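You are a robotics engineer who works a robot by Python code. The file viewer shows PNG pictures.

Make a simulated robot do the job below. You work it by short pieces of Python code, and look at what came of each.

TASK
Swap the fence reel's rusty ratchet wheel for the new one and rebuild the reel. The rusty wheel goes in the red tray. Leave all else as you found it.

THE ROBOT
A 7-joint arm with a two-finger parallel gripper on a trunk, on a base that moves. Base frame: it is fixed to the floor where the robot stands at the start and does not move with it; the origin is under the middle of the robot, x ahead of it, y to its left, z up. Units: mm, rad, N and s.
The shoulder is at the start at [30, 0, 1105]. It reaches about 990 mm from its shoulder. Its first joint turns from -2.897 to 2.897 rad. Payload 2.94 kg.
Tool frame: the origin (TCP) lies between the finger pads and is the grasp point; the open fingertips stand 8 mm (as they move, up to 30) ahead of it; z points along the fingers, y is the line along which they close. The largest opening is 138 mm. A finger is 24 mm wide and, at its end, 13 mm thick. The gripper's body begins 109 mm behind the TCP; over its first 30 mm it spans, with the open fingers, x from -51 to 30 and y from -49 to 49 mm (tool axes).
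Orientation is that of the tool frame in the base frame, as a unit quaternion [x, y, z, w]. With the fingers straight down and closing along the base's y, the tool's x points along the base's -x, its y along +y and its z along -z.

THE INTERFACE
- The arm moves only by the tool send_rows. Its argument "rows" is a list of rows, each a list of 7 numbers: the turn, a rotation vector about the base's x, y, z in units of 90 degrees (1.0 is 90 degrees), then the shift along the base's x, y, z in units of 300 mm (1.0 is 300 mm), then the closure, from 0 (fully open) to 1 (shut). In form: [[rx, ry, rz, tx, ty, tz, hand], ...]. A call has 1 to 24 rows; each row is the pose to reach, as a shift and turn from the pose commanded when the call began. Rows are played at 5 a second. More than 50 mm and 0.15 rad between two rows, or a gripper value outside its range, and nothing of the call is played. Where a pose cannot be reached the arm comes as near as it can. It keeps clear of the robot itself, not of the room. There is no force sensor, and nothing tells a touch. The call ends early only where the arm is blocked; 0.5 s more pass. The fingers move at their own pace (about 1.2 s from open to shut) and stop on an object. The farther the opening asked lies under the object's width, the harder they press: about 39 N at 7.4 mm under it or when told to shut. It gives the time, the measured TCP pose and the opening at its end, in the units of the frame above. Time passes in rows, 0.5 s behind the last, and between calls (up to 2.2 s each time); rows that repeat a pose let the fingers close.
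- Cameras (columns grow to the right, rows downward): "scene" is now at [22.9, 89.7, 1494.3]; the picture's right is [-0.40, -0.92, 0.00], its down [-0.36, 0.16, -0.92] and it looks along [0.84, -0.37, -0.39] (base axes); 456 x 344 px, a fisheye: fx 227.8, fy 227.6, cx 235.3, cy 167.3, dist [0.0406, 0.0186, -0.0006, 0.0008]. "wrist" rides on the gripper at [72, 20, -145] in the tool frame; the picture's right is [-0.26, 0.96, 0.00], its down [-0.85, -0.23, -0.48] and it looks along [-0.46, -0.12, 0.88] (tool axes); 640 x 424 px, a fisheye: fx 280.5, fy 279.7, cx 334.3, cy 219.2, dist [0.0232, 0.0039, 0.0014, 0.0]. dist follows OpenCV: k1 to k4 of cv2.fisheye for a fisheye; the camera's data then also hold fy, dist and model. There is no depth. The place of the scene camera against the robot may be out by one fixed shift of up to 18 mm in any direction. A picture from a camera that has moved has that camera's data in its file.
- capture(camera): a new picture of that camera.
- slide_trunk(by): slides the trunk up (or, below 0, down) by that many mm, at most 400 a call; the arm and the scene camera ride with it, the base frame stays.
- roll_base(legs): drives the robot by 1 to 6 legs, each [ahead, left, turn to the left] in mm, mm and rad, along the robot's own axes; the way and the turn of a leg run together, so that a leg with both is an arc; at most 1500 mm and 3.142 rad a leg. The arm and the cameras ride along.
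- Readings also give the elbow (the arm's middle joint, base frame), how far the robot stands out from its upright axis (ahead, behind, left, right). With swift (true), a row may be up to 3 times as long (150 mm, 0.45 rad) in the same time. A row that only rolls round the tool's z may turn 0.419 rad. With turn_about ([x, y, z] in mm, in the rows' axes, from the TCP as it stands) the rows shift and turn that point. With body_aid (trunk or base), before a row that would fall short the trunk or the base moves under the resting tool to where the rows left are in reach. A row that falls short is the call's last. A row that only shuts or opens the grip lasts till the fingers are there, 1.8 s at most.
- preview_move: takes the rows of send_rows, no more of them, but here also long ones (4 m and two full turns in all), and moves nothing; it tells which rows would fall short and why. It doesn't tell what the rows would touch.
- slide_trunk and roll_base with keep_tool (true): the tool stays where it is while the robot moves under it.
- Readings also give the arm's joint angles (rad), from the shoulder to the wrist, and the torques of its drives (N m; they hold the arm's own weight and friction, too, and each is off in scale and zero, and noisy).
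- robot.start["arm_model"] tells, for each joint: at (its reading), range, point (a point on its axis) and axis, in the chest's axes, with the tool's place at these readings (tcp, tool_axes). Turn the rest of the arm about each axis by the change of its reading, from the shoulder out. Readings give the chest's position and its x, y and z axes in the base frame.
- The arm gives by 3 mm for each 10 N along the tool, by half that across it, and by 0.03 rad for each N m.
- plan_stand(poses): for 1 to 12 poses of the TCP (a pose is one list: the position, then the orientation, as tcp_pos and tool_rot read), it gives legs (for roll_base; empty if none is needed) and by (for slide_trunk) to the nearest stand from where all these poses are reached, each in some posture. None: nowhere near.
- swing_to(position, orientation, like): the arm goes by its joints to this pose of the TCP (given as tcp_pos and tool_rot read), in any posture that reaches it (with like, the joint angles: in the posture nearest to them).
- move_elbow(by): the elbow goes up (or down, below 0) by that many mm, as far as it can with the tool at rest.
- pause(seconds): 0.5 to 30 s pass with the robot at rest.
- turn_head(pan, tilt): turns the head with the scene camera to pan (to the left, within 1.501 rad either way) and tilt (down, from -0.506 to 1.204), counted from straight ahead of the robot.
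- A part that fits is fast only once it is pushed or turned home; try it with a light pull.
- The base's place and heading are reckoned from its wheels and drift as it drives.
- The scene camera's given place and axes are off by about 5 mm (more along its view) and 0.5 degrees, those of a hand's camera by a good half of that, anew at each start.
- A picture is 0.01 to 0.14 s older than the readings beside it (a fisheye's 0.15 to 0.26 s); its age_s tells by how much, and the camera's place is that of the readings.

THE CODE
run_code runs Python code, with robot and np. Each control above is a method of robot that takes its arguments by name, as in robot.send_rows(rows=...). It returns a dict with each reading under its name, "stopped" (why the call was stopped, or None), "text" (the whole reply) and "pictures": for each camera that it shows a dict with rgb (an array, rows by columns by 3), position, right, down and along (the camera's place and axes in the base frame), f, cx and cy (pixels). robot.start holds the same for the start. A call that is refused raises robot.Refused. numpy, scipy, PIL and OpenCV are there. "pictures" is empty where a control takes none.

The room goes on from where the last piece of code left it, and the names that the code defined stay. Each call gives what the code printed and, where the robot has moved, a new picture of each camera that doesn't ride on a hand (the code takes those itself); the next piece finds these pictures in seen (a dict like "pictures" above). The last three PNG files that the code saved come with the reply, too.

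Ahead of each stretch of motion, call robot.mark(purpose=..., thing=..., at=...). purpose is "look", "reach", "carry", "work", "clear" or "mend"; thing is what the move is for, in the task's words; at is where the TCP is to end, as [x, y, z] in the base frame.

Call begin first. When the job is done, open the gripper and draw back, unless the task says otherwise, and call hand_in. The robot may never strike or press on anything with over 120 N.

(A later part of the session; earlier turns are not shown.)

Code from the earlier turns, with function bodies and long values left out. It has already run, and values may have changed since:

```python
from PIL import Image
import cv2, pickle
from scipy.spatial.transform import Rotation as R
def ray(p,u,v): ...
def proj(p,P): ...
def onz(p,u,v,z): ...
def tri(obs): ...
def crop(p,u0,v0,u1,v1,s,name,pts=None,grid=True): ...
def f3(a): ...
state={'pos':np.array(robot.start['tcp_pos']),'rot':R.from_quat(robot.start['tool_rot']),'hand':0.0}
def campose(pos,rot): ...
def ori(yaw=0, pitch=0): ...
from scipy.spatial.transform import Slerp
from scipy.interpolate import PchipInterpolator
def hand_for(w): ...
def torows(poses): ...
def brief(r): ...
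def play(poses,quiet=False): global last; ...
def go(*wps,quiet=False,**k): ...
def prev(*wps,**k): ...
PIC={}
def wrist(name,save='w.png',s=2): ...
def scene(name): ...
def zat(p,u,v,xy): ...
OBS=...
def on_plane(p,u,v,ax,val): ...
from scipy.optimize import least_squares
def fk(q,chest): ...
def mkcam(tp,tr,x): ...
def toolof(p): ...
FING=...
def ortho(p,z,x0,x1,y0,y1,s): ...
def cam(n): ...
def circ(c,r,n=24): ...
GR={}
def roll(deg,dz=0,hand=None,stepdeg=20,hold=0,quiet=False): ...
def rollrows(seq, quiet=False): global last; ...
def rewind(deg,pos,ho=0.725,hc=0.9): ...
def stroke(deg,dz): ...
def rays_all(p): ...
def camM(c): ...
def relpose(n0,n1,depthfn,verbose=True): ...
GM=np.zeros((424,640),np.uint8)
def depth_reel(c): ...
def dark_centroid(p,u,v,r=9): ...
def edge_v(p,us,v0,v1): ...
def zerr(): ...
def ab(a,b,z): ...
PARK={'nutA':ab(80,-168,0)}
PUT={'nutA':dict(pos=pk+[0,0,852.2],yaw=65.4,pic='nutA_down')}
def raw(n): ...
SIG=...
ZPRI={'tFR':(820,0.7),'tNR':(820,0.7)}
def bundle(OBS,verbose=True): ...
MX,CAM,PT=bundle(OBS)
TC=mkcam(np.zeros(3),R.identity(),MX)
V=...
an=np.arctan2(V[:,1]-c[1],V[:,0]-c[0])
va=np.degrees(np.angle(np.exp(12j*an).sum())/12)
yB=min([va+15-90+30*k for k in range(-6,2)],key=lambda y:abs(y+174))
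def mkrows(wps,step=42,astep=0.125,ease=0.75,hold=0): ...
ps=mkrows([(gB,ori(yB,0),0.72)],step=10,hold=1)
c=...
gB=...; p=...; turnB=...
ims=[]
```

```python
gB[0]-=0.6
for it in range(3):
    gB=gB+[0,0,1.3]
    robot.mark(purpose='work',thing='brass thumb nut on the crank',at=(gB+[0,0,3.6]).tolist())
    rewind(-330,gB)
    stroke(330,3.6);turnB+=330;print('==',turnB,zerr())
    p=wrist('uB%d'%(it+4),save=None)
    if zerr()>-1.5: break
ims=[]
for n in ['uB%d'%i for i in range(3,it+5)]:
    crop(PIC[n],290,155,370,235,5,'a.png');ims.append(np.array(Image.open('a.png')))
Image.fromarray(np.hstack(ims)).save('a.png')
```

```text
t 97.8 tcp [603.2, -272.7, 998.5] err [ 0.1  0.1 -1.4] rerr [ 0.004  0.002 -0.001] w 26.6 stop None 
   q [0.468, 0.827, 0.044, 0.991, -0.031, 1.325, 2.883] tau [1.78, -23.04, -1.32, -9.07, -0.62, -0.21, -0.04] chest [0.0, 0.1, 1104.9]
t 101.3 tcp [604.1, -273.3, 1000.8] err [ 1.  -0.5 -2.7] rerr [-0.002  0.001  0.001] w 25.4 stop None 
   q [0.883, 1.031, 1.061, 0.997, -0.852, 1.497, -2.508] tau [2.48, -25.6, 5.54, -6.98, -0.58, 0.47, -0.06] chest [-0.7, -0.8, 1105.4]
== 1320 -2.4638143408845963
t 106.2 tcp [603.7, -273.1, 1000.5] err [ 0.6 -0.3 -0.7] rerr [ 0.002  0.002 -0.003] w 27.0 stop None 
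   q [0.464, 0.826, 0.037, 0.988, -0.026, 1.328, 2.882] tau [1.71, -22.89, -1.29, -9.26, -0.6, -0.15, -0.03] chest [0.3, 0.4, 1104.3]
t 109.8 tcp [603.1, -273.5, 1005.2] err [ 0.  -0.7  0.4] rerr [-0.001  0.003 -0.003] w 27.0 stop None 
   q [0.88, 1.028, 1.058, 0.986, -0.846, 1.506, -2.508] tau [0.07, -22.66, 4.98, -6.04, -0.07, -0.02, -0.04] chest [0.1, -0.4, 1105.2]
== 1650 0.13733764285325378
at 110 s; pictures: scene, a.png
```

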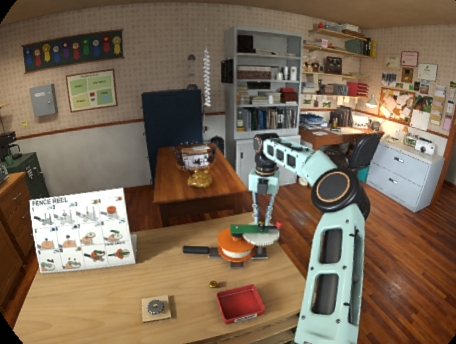

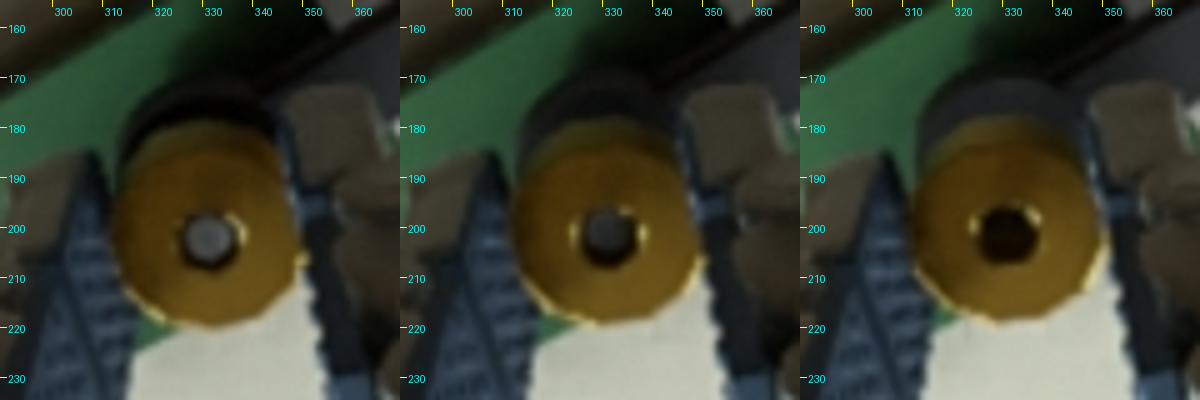

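```python
PARK['nutB']=ab(125,-168,0);pk=PARK['nutB']
robot.mark(purpose='carry',thing='brass thumb nut from the crank',at=(pk+[0,0,851.5]).tolist())
go((state['pos']+[0,0,15],None,None),step=7,ease=0)
assert abs(zerr())<2.5 and last['joint torques'][1]>-25.5
p=wrist('nutB_up',save='b.png')
go((state['pos']+[-10,12,10],ori(135,0),None),(ab(70,-140,1000),ori(85,0),None),(pk+[0,0,905],ori(65.4,0),None),(pk+[0,0,851.5],ori(65.4,0),None),hold=1)
print(zerr())
p=wrist('nutB_down',save=None);crop(p,270,140,400,240,8,'a.png')
```

```text
t 110.9 tcp [603.7, -274.1, 1019.2] err [ 0.6 -1.3 -0.6] rerr [ 0.001  0.002 -0.003] w 27.0 stop None 
   q [0.871, 1.016, 1.059, 0.955, -0.836, 1.536, -2.525] tau [-0.29, -22.31, 4.9, -6.19, -0.14, 0.12, 0.01] chest [0.2, -0.4, 1105.2]
t 114.4 tcp [541.0, -8.3, 851.7] err [ 0.5 -0.6  0.2] rerr [0.006 0.002 0.005] w 27.0 stop None 
   q [0.562, 0.838, 0.761, 1.733, -0.726, 0.876, -0.623] tau [-0.16, -18.0, 4.26, -5.82, -0.06, 0.01, -0.03] chest [0.1, -0.4, 1105.3]
0.16404950948367514
at 114 s; pictures: scene, b.png, a.png
```

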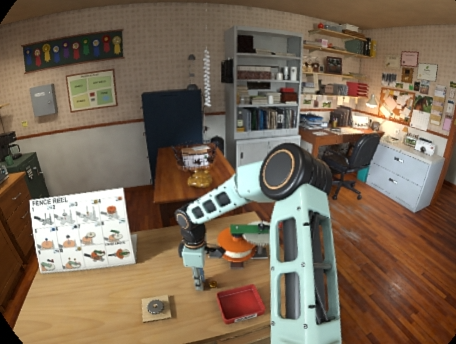

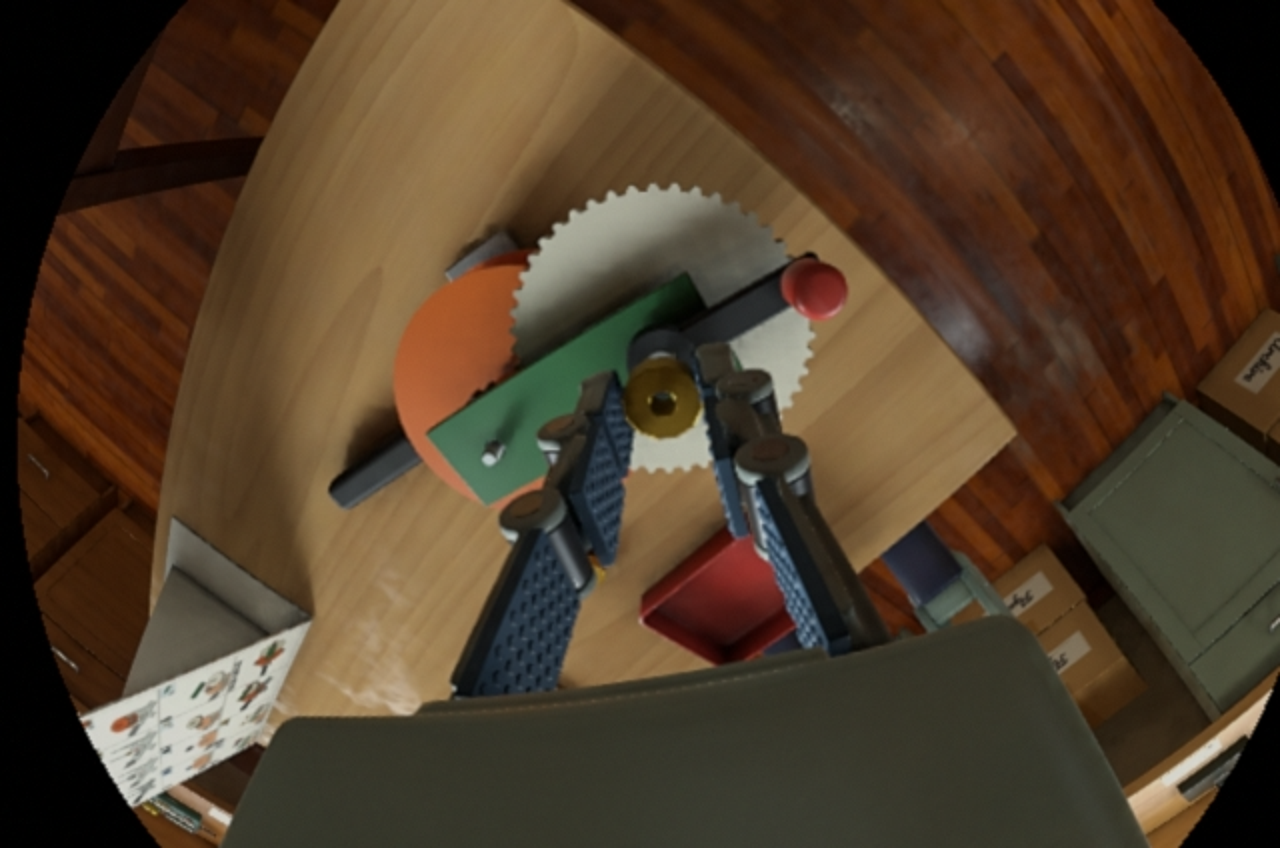

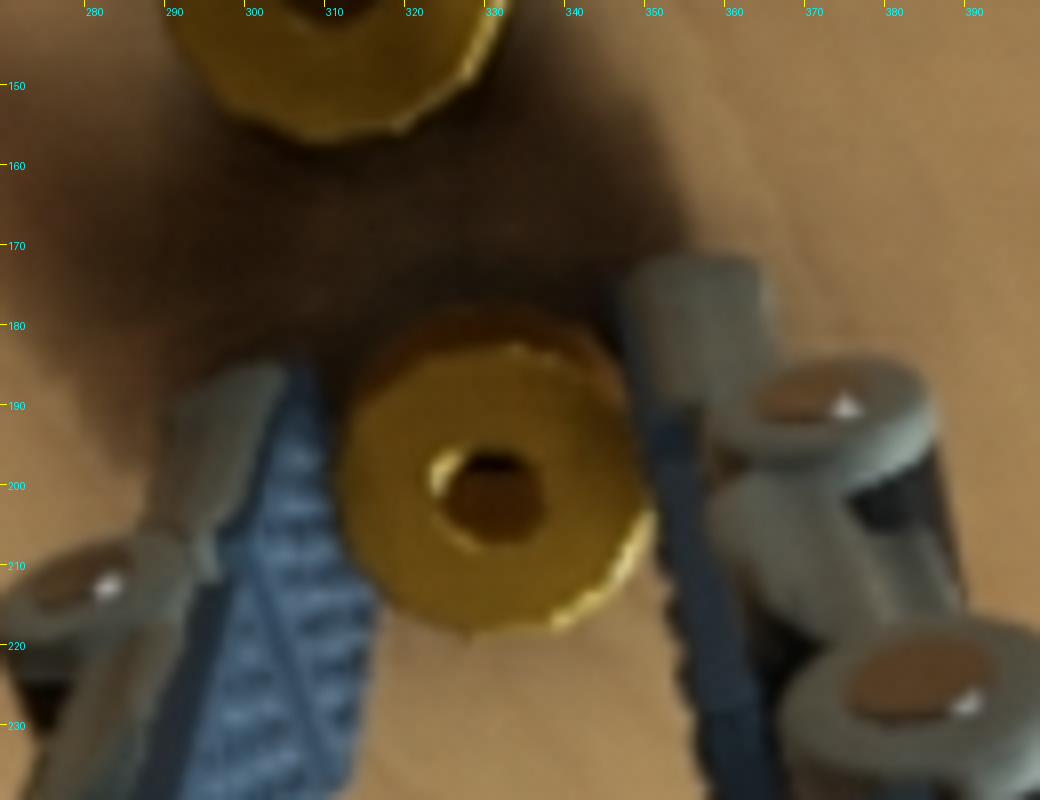

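```python
QW=ori(65.4,0)
PUT['nutB']=dict(pos=pk+[0,0,851.5],yaw=65.4,pic='nutB_down')
robot.mark(purpose='clear',thing='brass thumb nut from the crank',at=(pk+[0,0,885]).tolist())
play([(pk+[0,0,850.7],QW,0.9),(pk+[0,0,850.7],QW,0.71)],quiet=True)
B0=np.array([603.7,-272.9,0.])
robot.mark(purpose='reach',thing='crank',at=(B0+[0,0,980.5]).tolist())
go((pk+[0,0,890],QW,None),(ab(80,-150,990),QW,None),(ab(-50,-45,1035),QW,None),(B0+[0,0,1012],QW,0.71),hold=1)
p=wrist('pCr',save='b.png');crop(p,260,80,400,260,6,'a.png',proj(cam('pCr'),circ(B0+[0,0,962.3],13.5)))
```

```text
t 118.0 tcp [605.2, -273.9, 1009.0] err [ 1.5 -1.  -3. ] rerr [0.006 0.002 0.005] w 40.6 stop None 
   q [0.798, 0.946, 0.815, 0.958, -0.634, 1.454, -1.3] tau [0.53, -23.14, 3.76, -6.68, -0.15, -0.03, 0.05] chest [-0.7, 1.4, 1105.3]
at 118 s; pictures: scene, b.png, a.png
```

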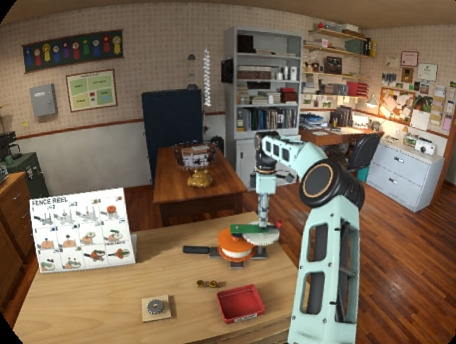

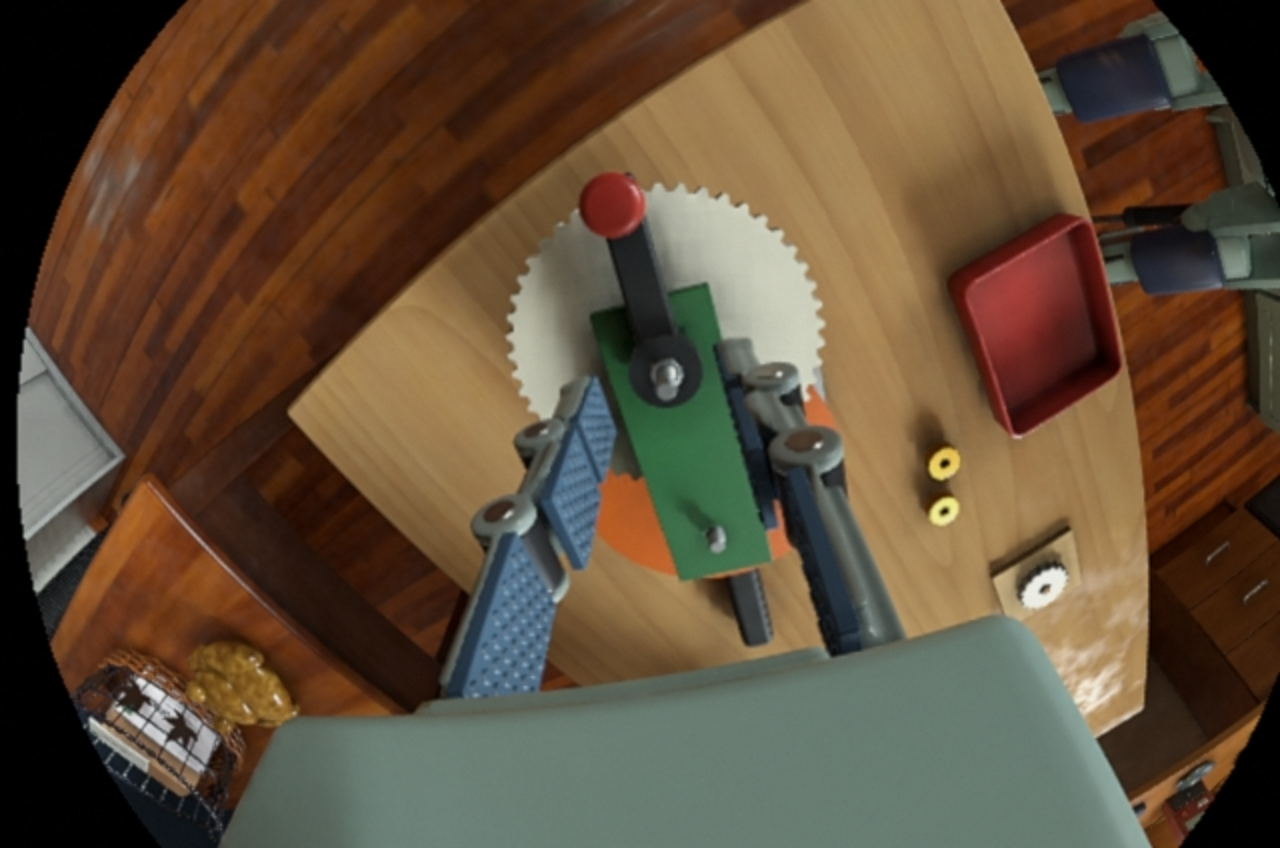

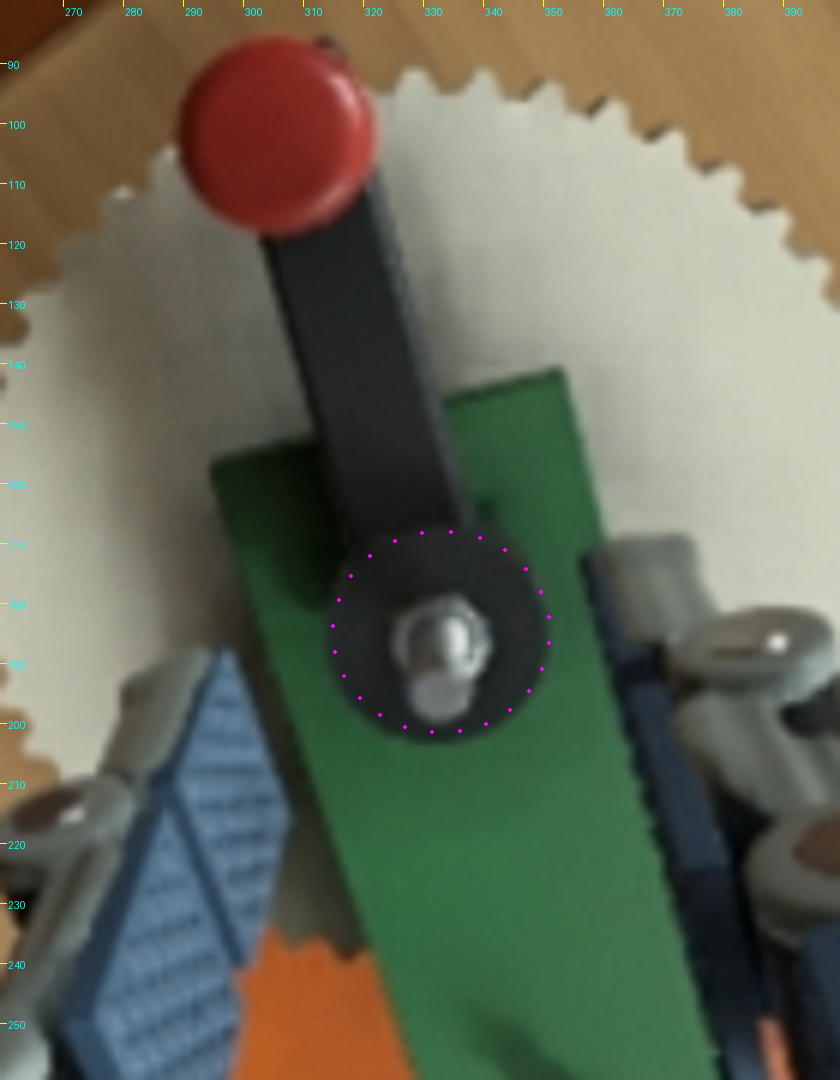

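```python
print(onz(cam('pCr'),332.5,186.2,962.3).round(1),onz(cam('pCr'),332.5,195,977.5).round(1))
gC=B0+[0,0,981]
ps=mkrows([(gC,QW,0.71)],step=12,hold=1);play(ps,quiet=True)
p=wrist('gCr0',save=None)
play([(gC,QW,0.9)])
p=wrist('gCr',save=None);tau0=last['joint torques'][1]
GR['crank']=dict(cmd=gC.copy(),meas=np.array(last['tcp_pos']),w=last['grip_width'],pic='gCr')
robot.mark(purpose='carry',thing='crank',at=(gC+[0,0,6]).tolist())
go((gC+[0,0,6],None,None),step=3,ease=0)
p=wrist('gCr1',save=None);print(zerr(),last['joint torques'][1]-tau0)
def strip(names,box,s,name='a.png'):
    ims=[]
    for n in names:
        crop(PIC[n],*box,s,name);ims.append(np.array(Image.open(name)))
    Image.fromarray(np.hstack(ims)).save(name)
strip(['gCr0','gCr','gCr1'],(285,140,375,240),5)
```

```text
[ 604.5 -272.6  962.3] [ 604.9 -272.1  977.5]
t 119.9 tcp [603.4, -272.9, 979.4] err [-0.3  0.  -1.6] rerr [0.006 0.002 0.005] w 28.1 stop None 
   q [0.806, 0.963, 0.799, 1.018, -0.641, 1.386, -1.281] tau [0.31, -22.55, 4.12, -7.64, -0.17, -0.15, -0.03] chest [-0.8, 1.4, 1105.3]
t 120.6 tcp [603.2, -273.7, 986.5] err [-0.5 -0.8 -0.5] rerr [ 0.007 -0.     0.005] w 28.1 stop None 
   q [0.806, 0.958, 0.801, 1.009, -0.635, 1.396, -1.286] tau [1.24, -22.6, 3.47, -7.74, -0.47, 0.05, -0.04] chest [-0.8, 1.6, 1105.3]
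-0.4805112494284458 -0.05000000000000071
at 121 s; pictures: scene, a.png
```

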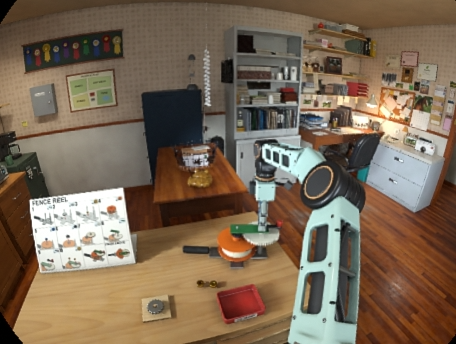

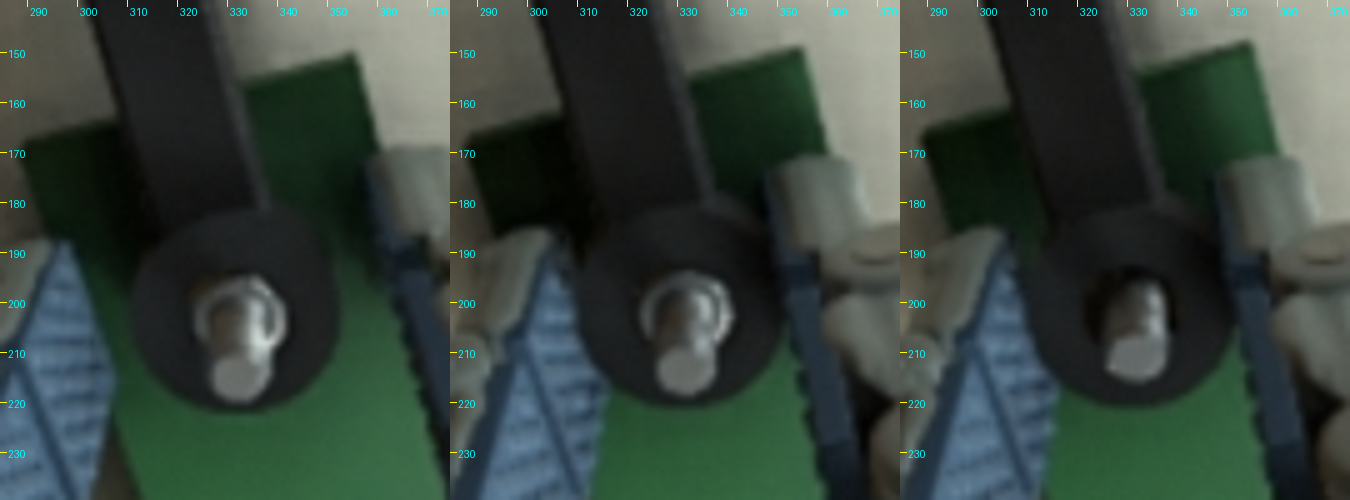

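```python
PARK['crank']=np.array([450,65,0.]);pk=PARK['crank']
robot.mark(purpose='carry',thing='crank',at=(pk+[0,0,851.3]).tolist())
go((gC+[0,0,42],None,None),step=12,hold=1,quiet=True)
p=wrist('crank_up',save='b.png')
go((gC+[-15,20,52],None,None),(np.array([500,-40,1000.]),QW,None),(pk+[0,0,900],QW,None),(pk+[0,0,851.3],QW,None),hold=1)
print(zerr())
p=wrist('crank_down',save=None);strip(['gCr','crank_up','crank_down'],(270,80,380,240),4)
```

```text
t 124.9 tcp [450.5, 63.6, 851.7] err [ 0.5 -1.4  0.4] rerr [0.003 0.002 0.005] w 28.1 stop None 
   q [0.48, 0.67, 0.771, 2.056, -0.724, 0.71, -0.382] tau [0.11, -14.23, 2.87, -4.68, -0.13, 0.11, 0.05] chest [-0.5, -0.5, 1105.5]
0.17438146064705506
at 125 s; pictures: scene, b.png, a.png
```

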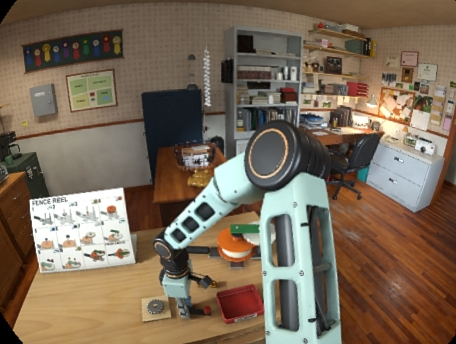

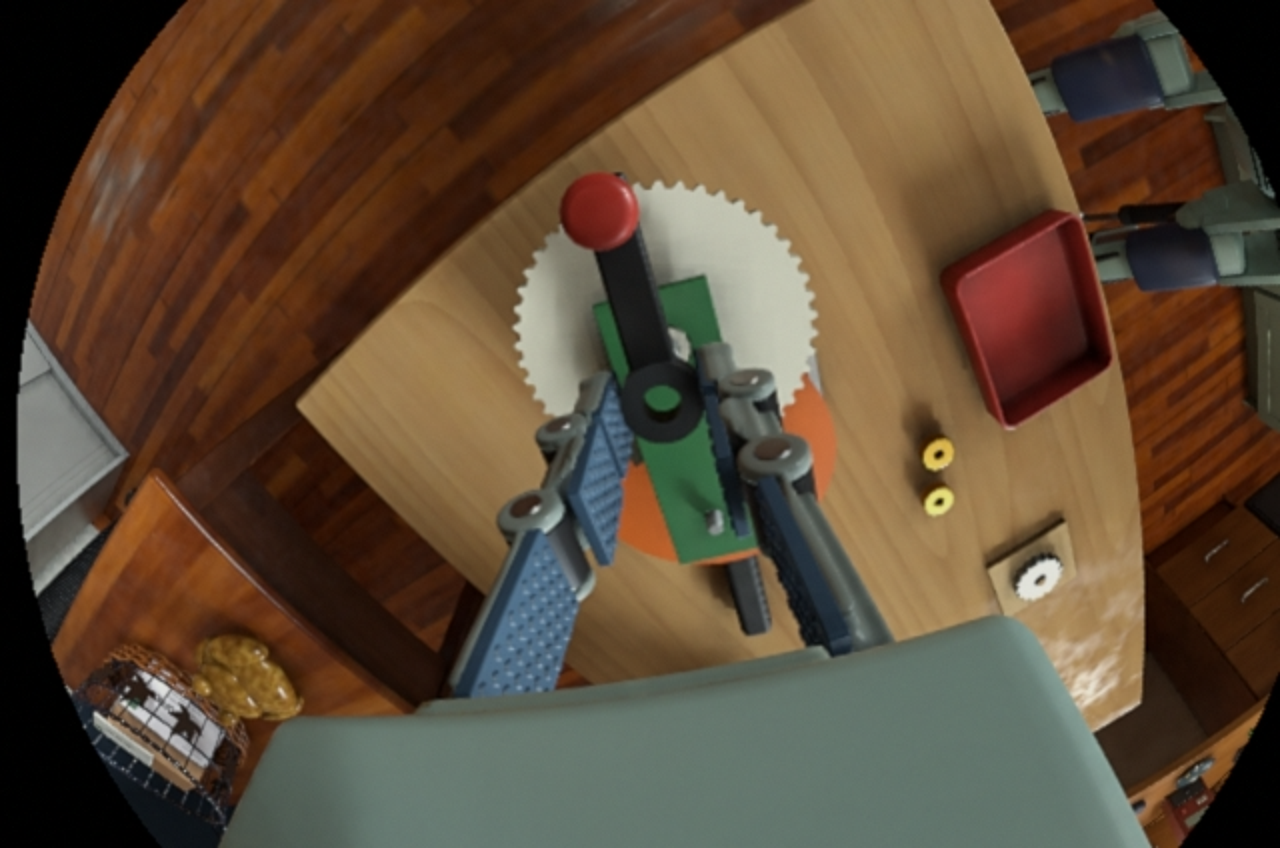

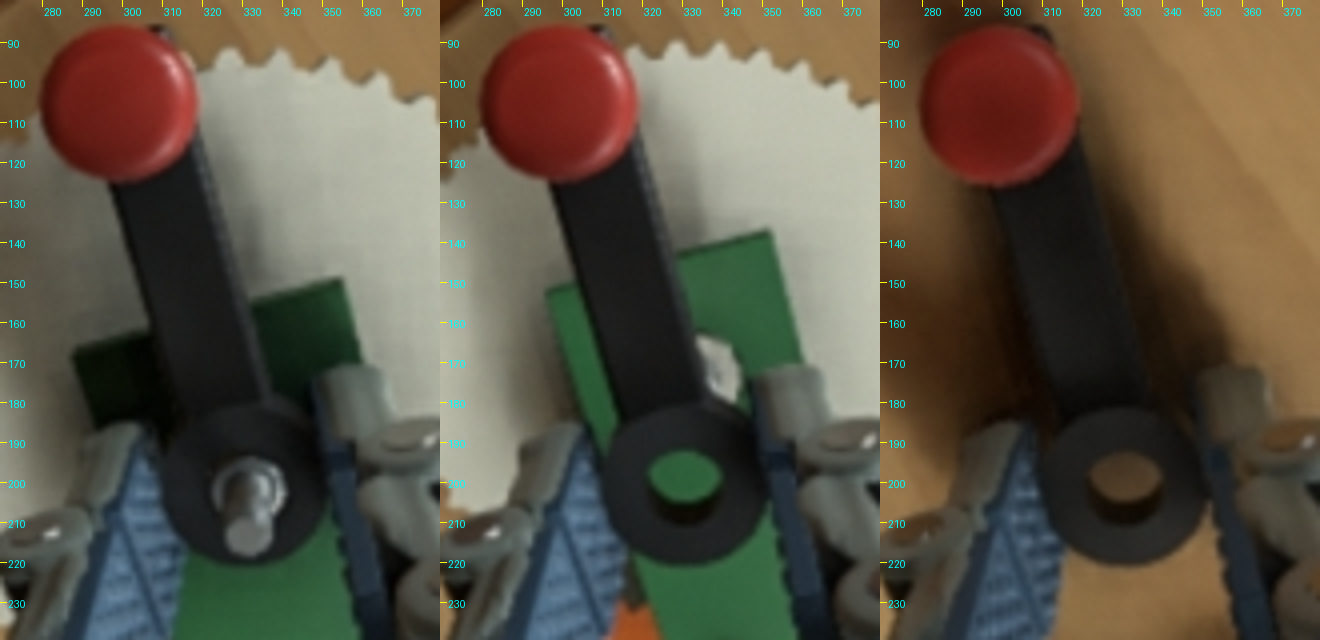

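```python
def gearpts(n,z=936):
    c=cam(n);im=c['rgb'].astype(float);mn=im.min(-1);sat=(im.max(-1)-mn)/np.maximum(im.max(-1),1)
    m=((sat<0.25)&(mn>90)).astype(np.float32);out=[]
    for t in np.radians(np.arange(0,360,0.5)):
        rr=np.arange(58,85,0.25);P=B0+np.c_[rr*np.cos(t),rr*np.sin(t),np.full(len(rr),z)];uv=proj(c,P)
        if (uv<1).any() or (uv[:,1]>420).any() or GM[uv[:,1].astype(int),uv[:,0].astype(int)].any(): continue
        s=cv2.remap(m,uv[None,:,0].astype(np.float32),uv[None,:,1].astype(np.float32),cv2.INTER_LINEAR)[0]
        if s[:12].min()<0.9 or s[-12:].max()>0.1: continue
        i=np.argmax(s<0.5);out.append((t,*uv[i]))
    return c,np.array(out)
G=[gearpts(n) for n in ['pCr','pB','crank_up','nutB_up','r2']]
for z in (930,934,938,942):
    o=[]
    for c,g_ in G:
        P=np.array([onz(c,u,v,z) for _,u,v in g_])[:,:2];s=least_squares(lambda x:np.linalg.norm(P-x[:2],axis=1)-x[2],[604,-273,70]);o.append(s.x.round(1).tolist())
    print(z,o)
crop(PIC['r1'],245,150,325,200,14,'a.png',proj(CAM['r1'],np.vstack([circ(B0+[0,0,937],73,60),circ(B0+[0,0,927],73,60),PT['br1']-[0,0,5]])))
```

```text
Traceback (most recent call last):
  File "code47", line 16, in <module>
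    P=np.array([onz(c,u,v,z) for _,u,v in g_])[:,:2];s=least_squares(lambda x:np.linalg.norm(P-x[:2],axis=1)-x[2],[604,-273,70]);o.append(s.x.round(1).tolist())
      ~~~~~~~~~~~~~~~~~~~~~~~~~~~~~~~~~~~~~~~~^^^^^^
IndexError: too many indices for array: array is 1-dimensional, but 2 were indexed
at 125 s; pictures: none, as the robot has not moved
```

```python
print([len(g_) for c,g_ in G])
G=[x for x in G if len(x[1])>30]
for z in (930,934,938,942):
    o=[]
    for c,g_ in G:
        P=np.array([onz(c,u,v,z) for _,u,v in g_])[:,:2];s=least_squares(lambda x:np.linalg.norm(P-x[:2],axis=1)-x[2],[604,-273,70]);o.append(s.x.round(1).tolist())
    print(z,o)
crop(PIC['r1'],245,150,325,200,14,'a.png',proj(CAM['r1'],np.vstack([circ(B0+[0,0,937],73,60),circ(B0+[0,0,927],73,60),PT['br1']-[0,0,5]])))
```

```text
[332, 214, 365, 231, 0]
930 [[605.5, -270.9, 68.3], [603.4, -272.7, 67.5], [603.2, -271.3, 68.6], [603.6, -272.6, 67.3]]
934 [[604.6, -272.0, 67.1], [604.8, -272.7, 66.3], [602.4, -272.3, 67.5], [604.3, -273.7, 66.1]]
938 [[603.7, -273.1, 65.9], [606.2, -272.8, 65.2], [601.5, -273.3, 66.4], [605.0, -274.8, 65.0]]
942 [[602.8, -274.2, 64.7], [607.5, -272.9, 64.0], [600.7, -274.3, 65.2], [605.7, -275.9, 63.9]]
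at 125 s; pictures: a.png
```

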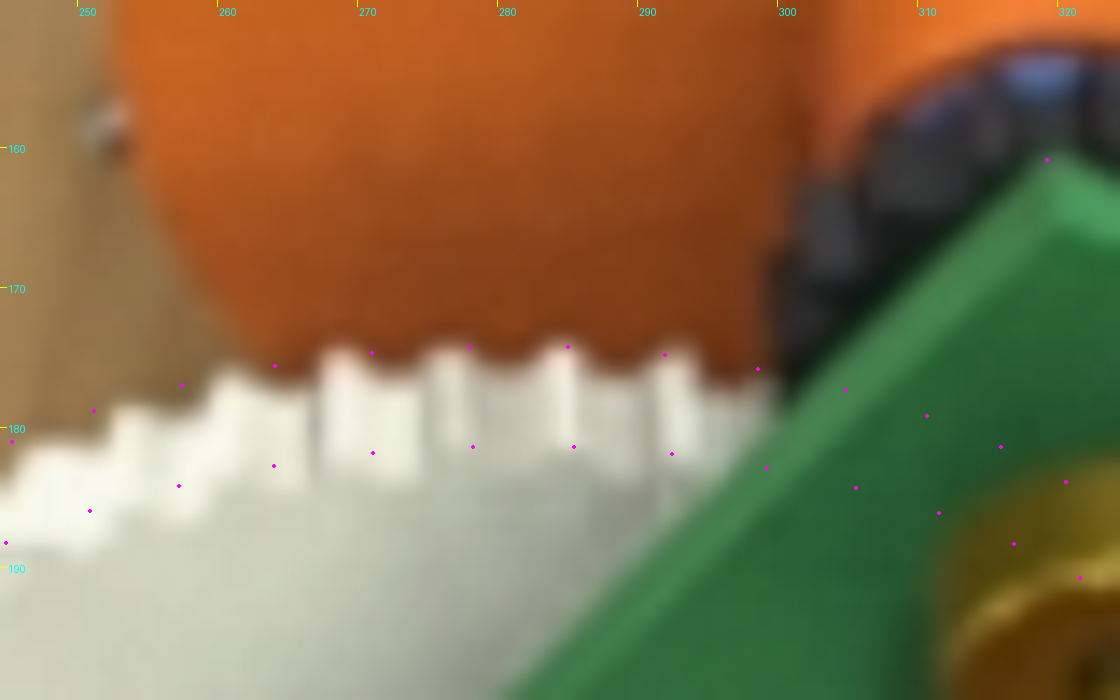

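```python
PUT['crank']=dict(pos=pk+[0,0,851.3],yaw=65.4,pic='crank_down')
robot.mark(purpose='clear',thing='crank',at=(pk+[0,0,890]).tolist())
play([(pk+[0,0,850.8],QW,0.71)],quiet=True)
p=wrist('crank_rel',save=None)
M0=np.array([622.7,-232.2,0.]);QB=ori(65.15,0)
robot.mark(purpose='reach',thing='green bridge',at=(M0+[0,0,972]).tolist())
go((pk+[0,0,895],QW,None),(np.array([520,-60,1000.]),QB,0.6),(M0+[-10,15,1030],QB,0.55),(M0+[0,0,1005],QB,0.55),hold=1)
p=wrist('pBr',save=None)
crop(p,260,80,410,300,5,'b.png',proj(cam('pBr'),np.array([PT[k] for k in ['br1','br2','br3','br4']])))
strip(['crank_down','crank_rel'],(270,80,380,240),4)
```

```text
t 128.6 tcp [622.3, -233.9, 1005.4] err [-0.4 -1.7  0.4] rerr [-0.001  0.002  0.003] w 62.1 stop None 
   q [0.723, 0.948, 0.798, 0.965, -0.625, 1.438, -1.225] tau [0.75, -22.88, 3.85, -6.76, -0.15, -0.03, 0.04] chest [-0.5, -0.5, 1105.0]
at 129 s; pictures: scene, b.png, a.png
```

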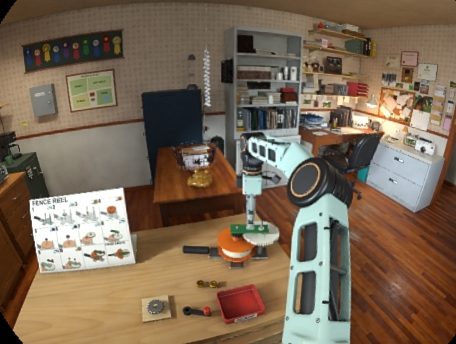

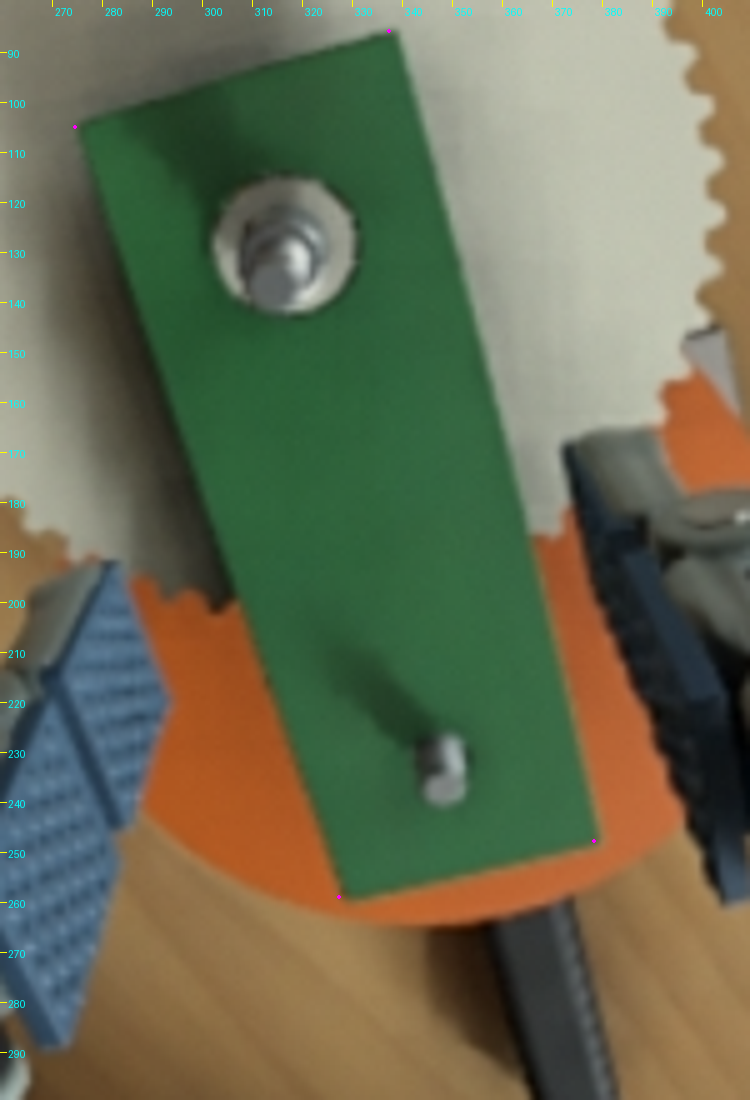

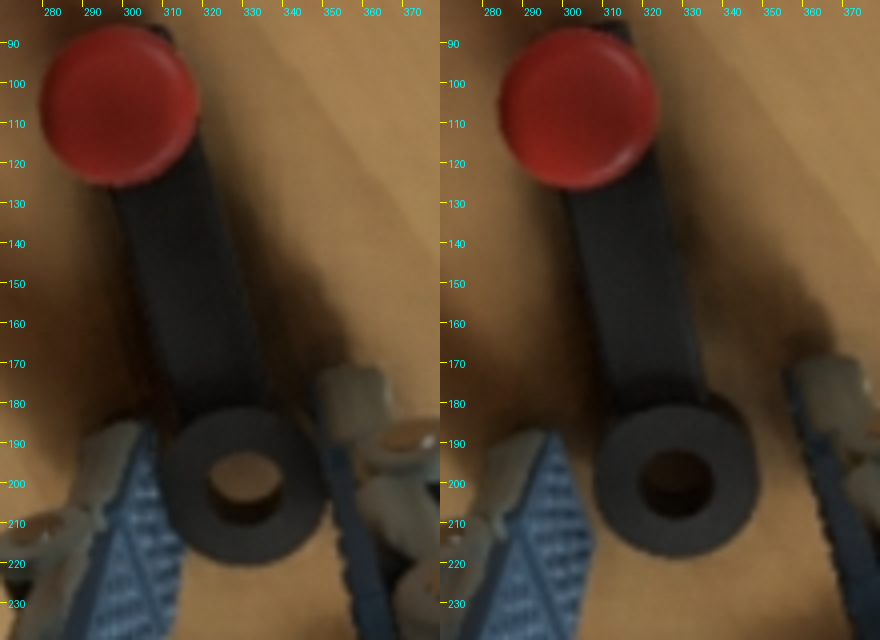

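```python
gBr=M0+[0,0.5,972.3]
go((gBr,QB,0.55),step=12,hold=1)
p=wrist('gBr0',save=None)
play([(gBr,QB,0.75)]);tau0=last['joint torques'][1]
p=wrist('gBr',save=None)
GR['bridge']=dict(cmd=gBr.copy(),meas=np.array(last['tcp_pos']),w=last['grip_width'],pic='gBr')
robot.mark(purpose='carry',thing='green bridge',at=(gBr+[0,0,7]).tolist())
go((gBr+[0,0,7],None,None),step=3,ease=0)
p=wrist('gBr1',save=None);print(zerr(),last['joint torques'][1]-tau0)
strip(['gBr0','gBr','gBr1'],(260,80,400,300),3)
```

```text
t 129.6 tcp [623.8, -232.9, 971.1] err [ 1.1 -1.2 -1.2] rerr [-0.001  0.002  0.003] w 62.1 stop None 
   q [0.728, 0.97, 0.78, 1.021, -0.634, 1.365, -1.206] tau [0.16, -23.15, 3.95, -6.61, -0.1, -0.04, 0.03] chest [-0.3, -0.5, 1105.0]
t 130.4 tcp [623.2, -231.3, 971.4] err [ 0.5  0.4 -0.9] rerr [-0.001  0.002  0.002] w 47.9 stop None 
   q [0.726, 0.97, 0.78, 1.021, -0.634, 1.368, -1.206] tau [-0.04, -22.04, 3.78, -7.56, -0.24, -0.34, -0.06] chest [-0.6, -0.4, 1105.0]
t 131.4 tcp [623.9, -233.0, 978.6] err [ 1.2 -1.3 -0.7] rerr [-0.001  0.002  0.002] w 47.9 stop None 
   q [0.726, 0.962, 0.782, 1.014, -0.628, 1.377, -1.21] tau [0.02, -23.41, 4.13, -6.94, -0.13, -0.26, 0.04] chest [-0.6, -0.7, 1104.9]
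-0.5644010278035694 -1.370000000000001
at 131 s; pictures: scene, a.png
```

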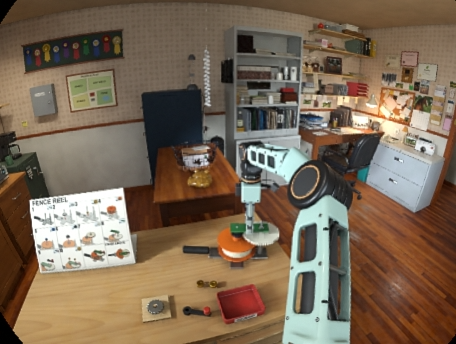

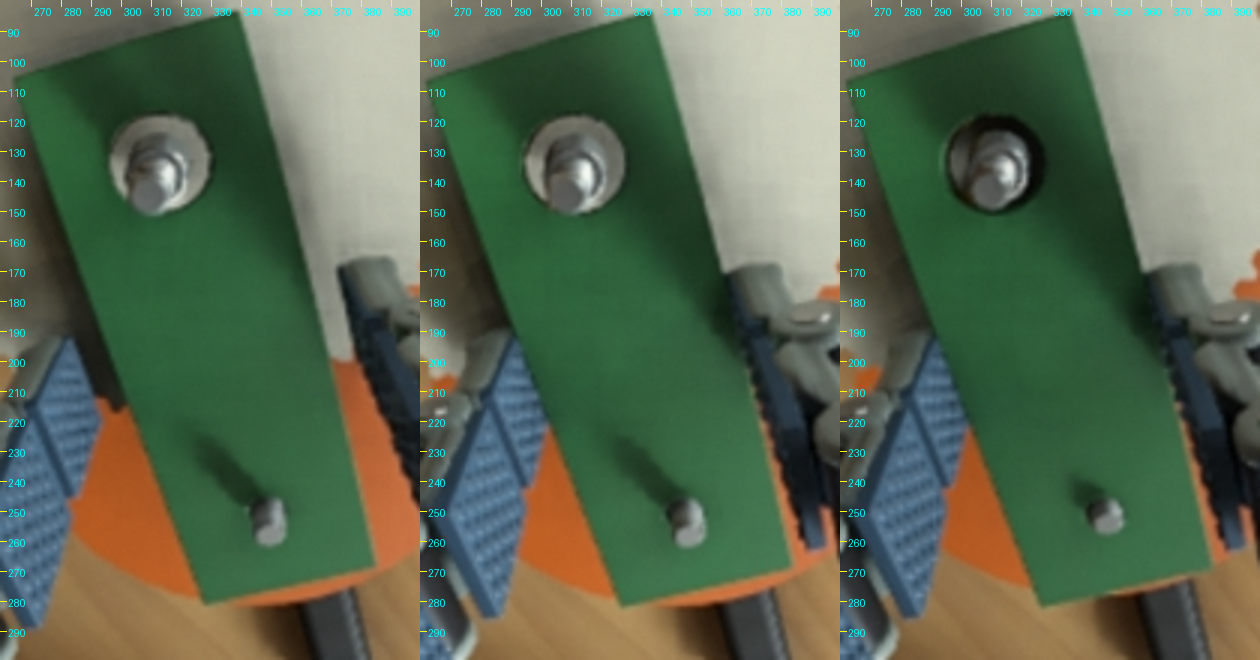

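```python
PARK['bridge']=ab(172,-82,0);pk=PARK['bridge'];print(pk)
robot.mark(purpose='carry',thing='green bridge',at=(pk+[0,0,850]).tolist())
go((gBr+[0,0,46],None,None),step=12,hold=1,quiet=True)
p=wrist('bridge_up',save='b.png')
go((gBr+[2,25,54],None,None),(pk+[0,-25,1005],QB,None),(pk+[0,0,905],QB,None),(pk+[0,0,850],QB,None),hold=1)
print(zerr())
p=wrist('bridge_down',save=None)
PUT['bridge']=dict(pos=pk+[0,0,850],yaw=65.15,pic='bridge_down')
strip(['gBr','bridge_up','bridge_down'],(260,80,400,300),3)
```

```text
[638.24293533  -0.77636428   0.        ]
t 135.2 tcp [638.4, -2.1, 849.6] err [ 0.2 -1.3 -0.4] rerr [-0.001  0.002  0.003] w 47.9 stop None 
   q [0.415, 1.045, 0.744, 1.285, -0.724, 1.082, -0.728] tau [0.37, -22.45, 4.51, -5.8, -0.13, -0.09, 0.02] chest [0.7, 0.9, 1104.6]
-0.20291317335693293
at 135 s; pictures: scene, b.png, a.png
```

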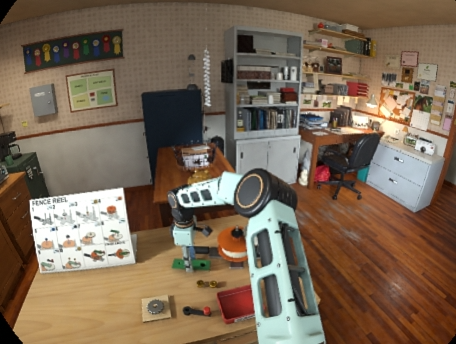

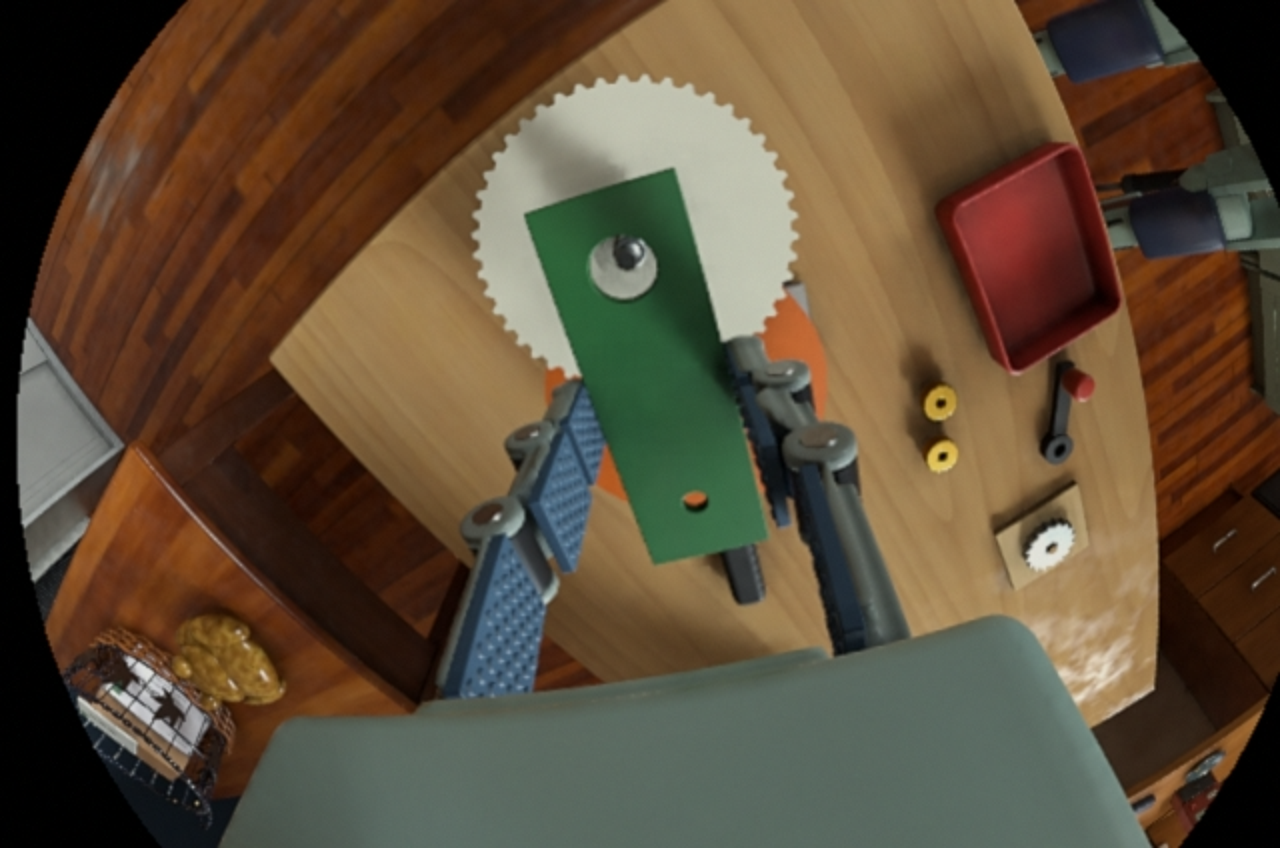

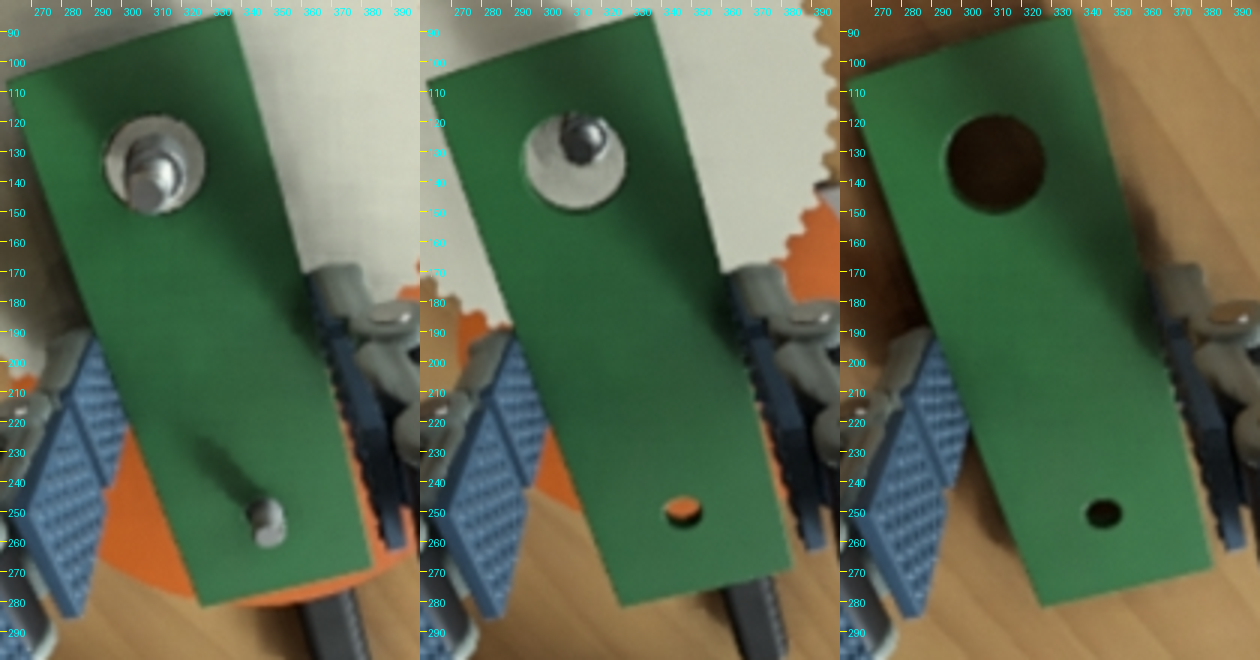

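```python
robot.mark(purpose='clear',thing='green bridge',at=(pk+[0,0,890]).tolist())
play([(pk+[0,0,849.2],QB,0.75),(pk+[0,0,849.2],QB,0.56)],quiet=True)
p=wrist('bridge_rel',save=None)
robot.mark(purpose='reach',thing='white gear',at=(B0+[0,0,966]).tolist())
go((pk+[0,0,900],QB,None),(pk+[-2,-40,1005],QW,None),(B0+[5,35,1032],QW,0.66),(B0+[0,0,1012],QW,0.66),hold=1)
p=wrist('pGe',save='b.png')
crop(p,285,140,405,310,7,'a.png')
```

```text
t 138.7 tcp [603.7, -273.7, 1011.6] err [ 0.  -0.8 -0.4] rerr [ 0.003  0.002 -0.001] w 46.5 stop None 
   q [0.798, 0.942, 0.815, 0.962, -0.632, 1.456, -1.295] tau [-0.1, -22.92, 3.58, -6.64, -0.17, -0.04, 0.04] chest [0.8, 1.3, 1105.1]
at 139 s; pictures: scene, b.png, a.png
```

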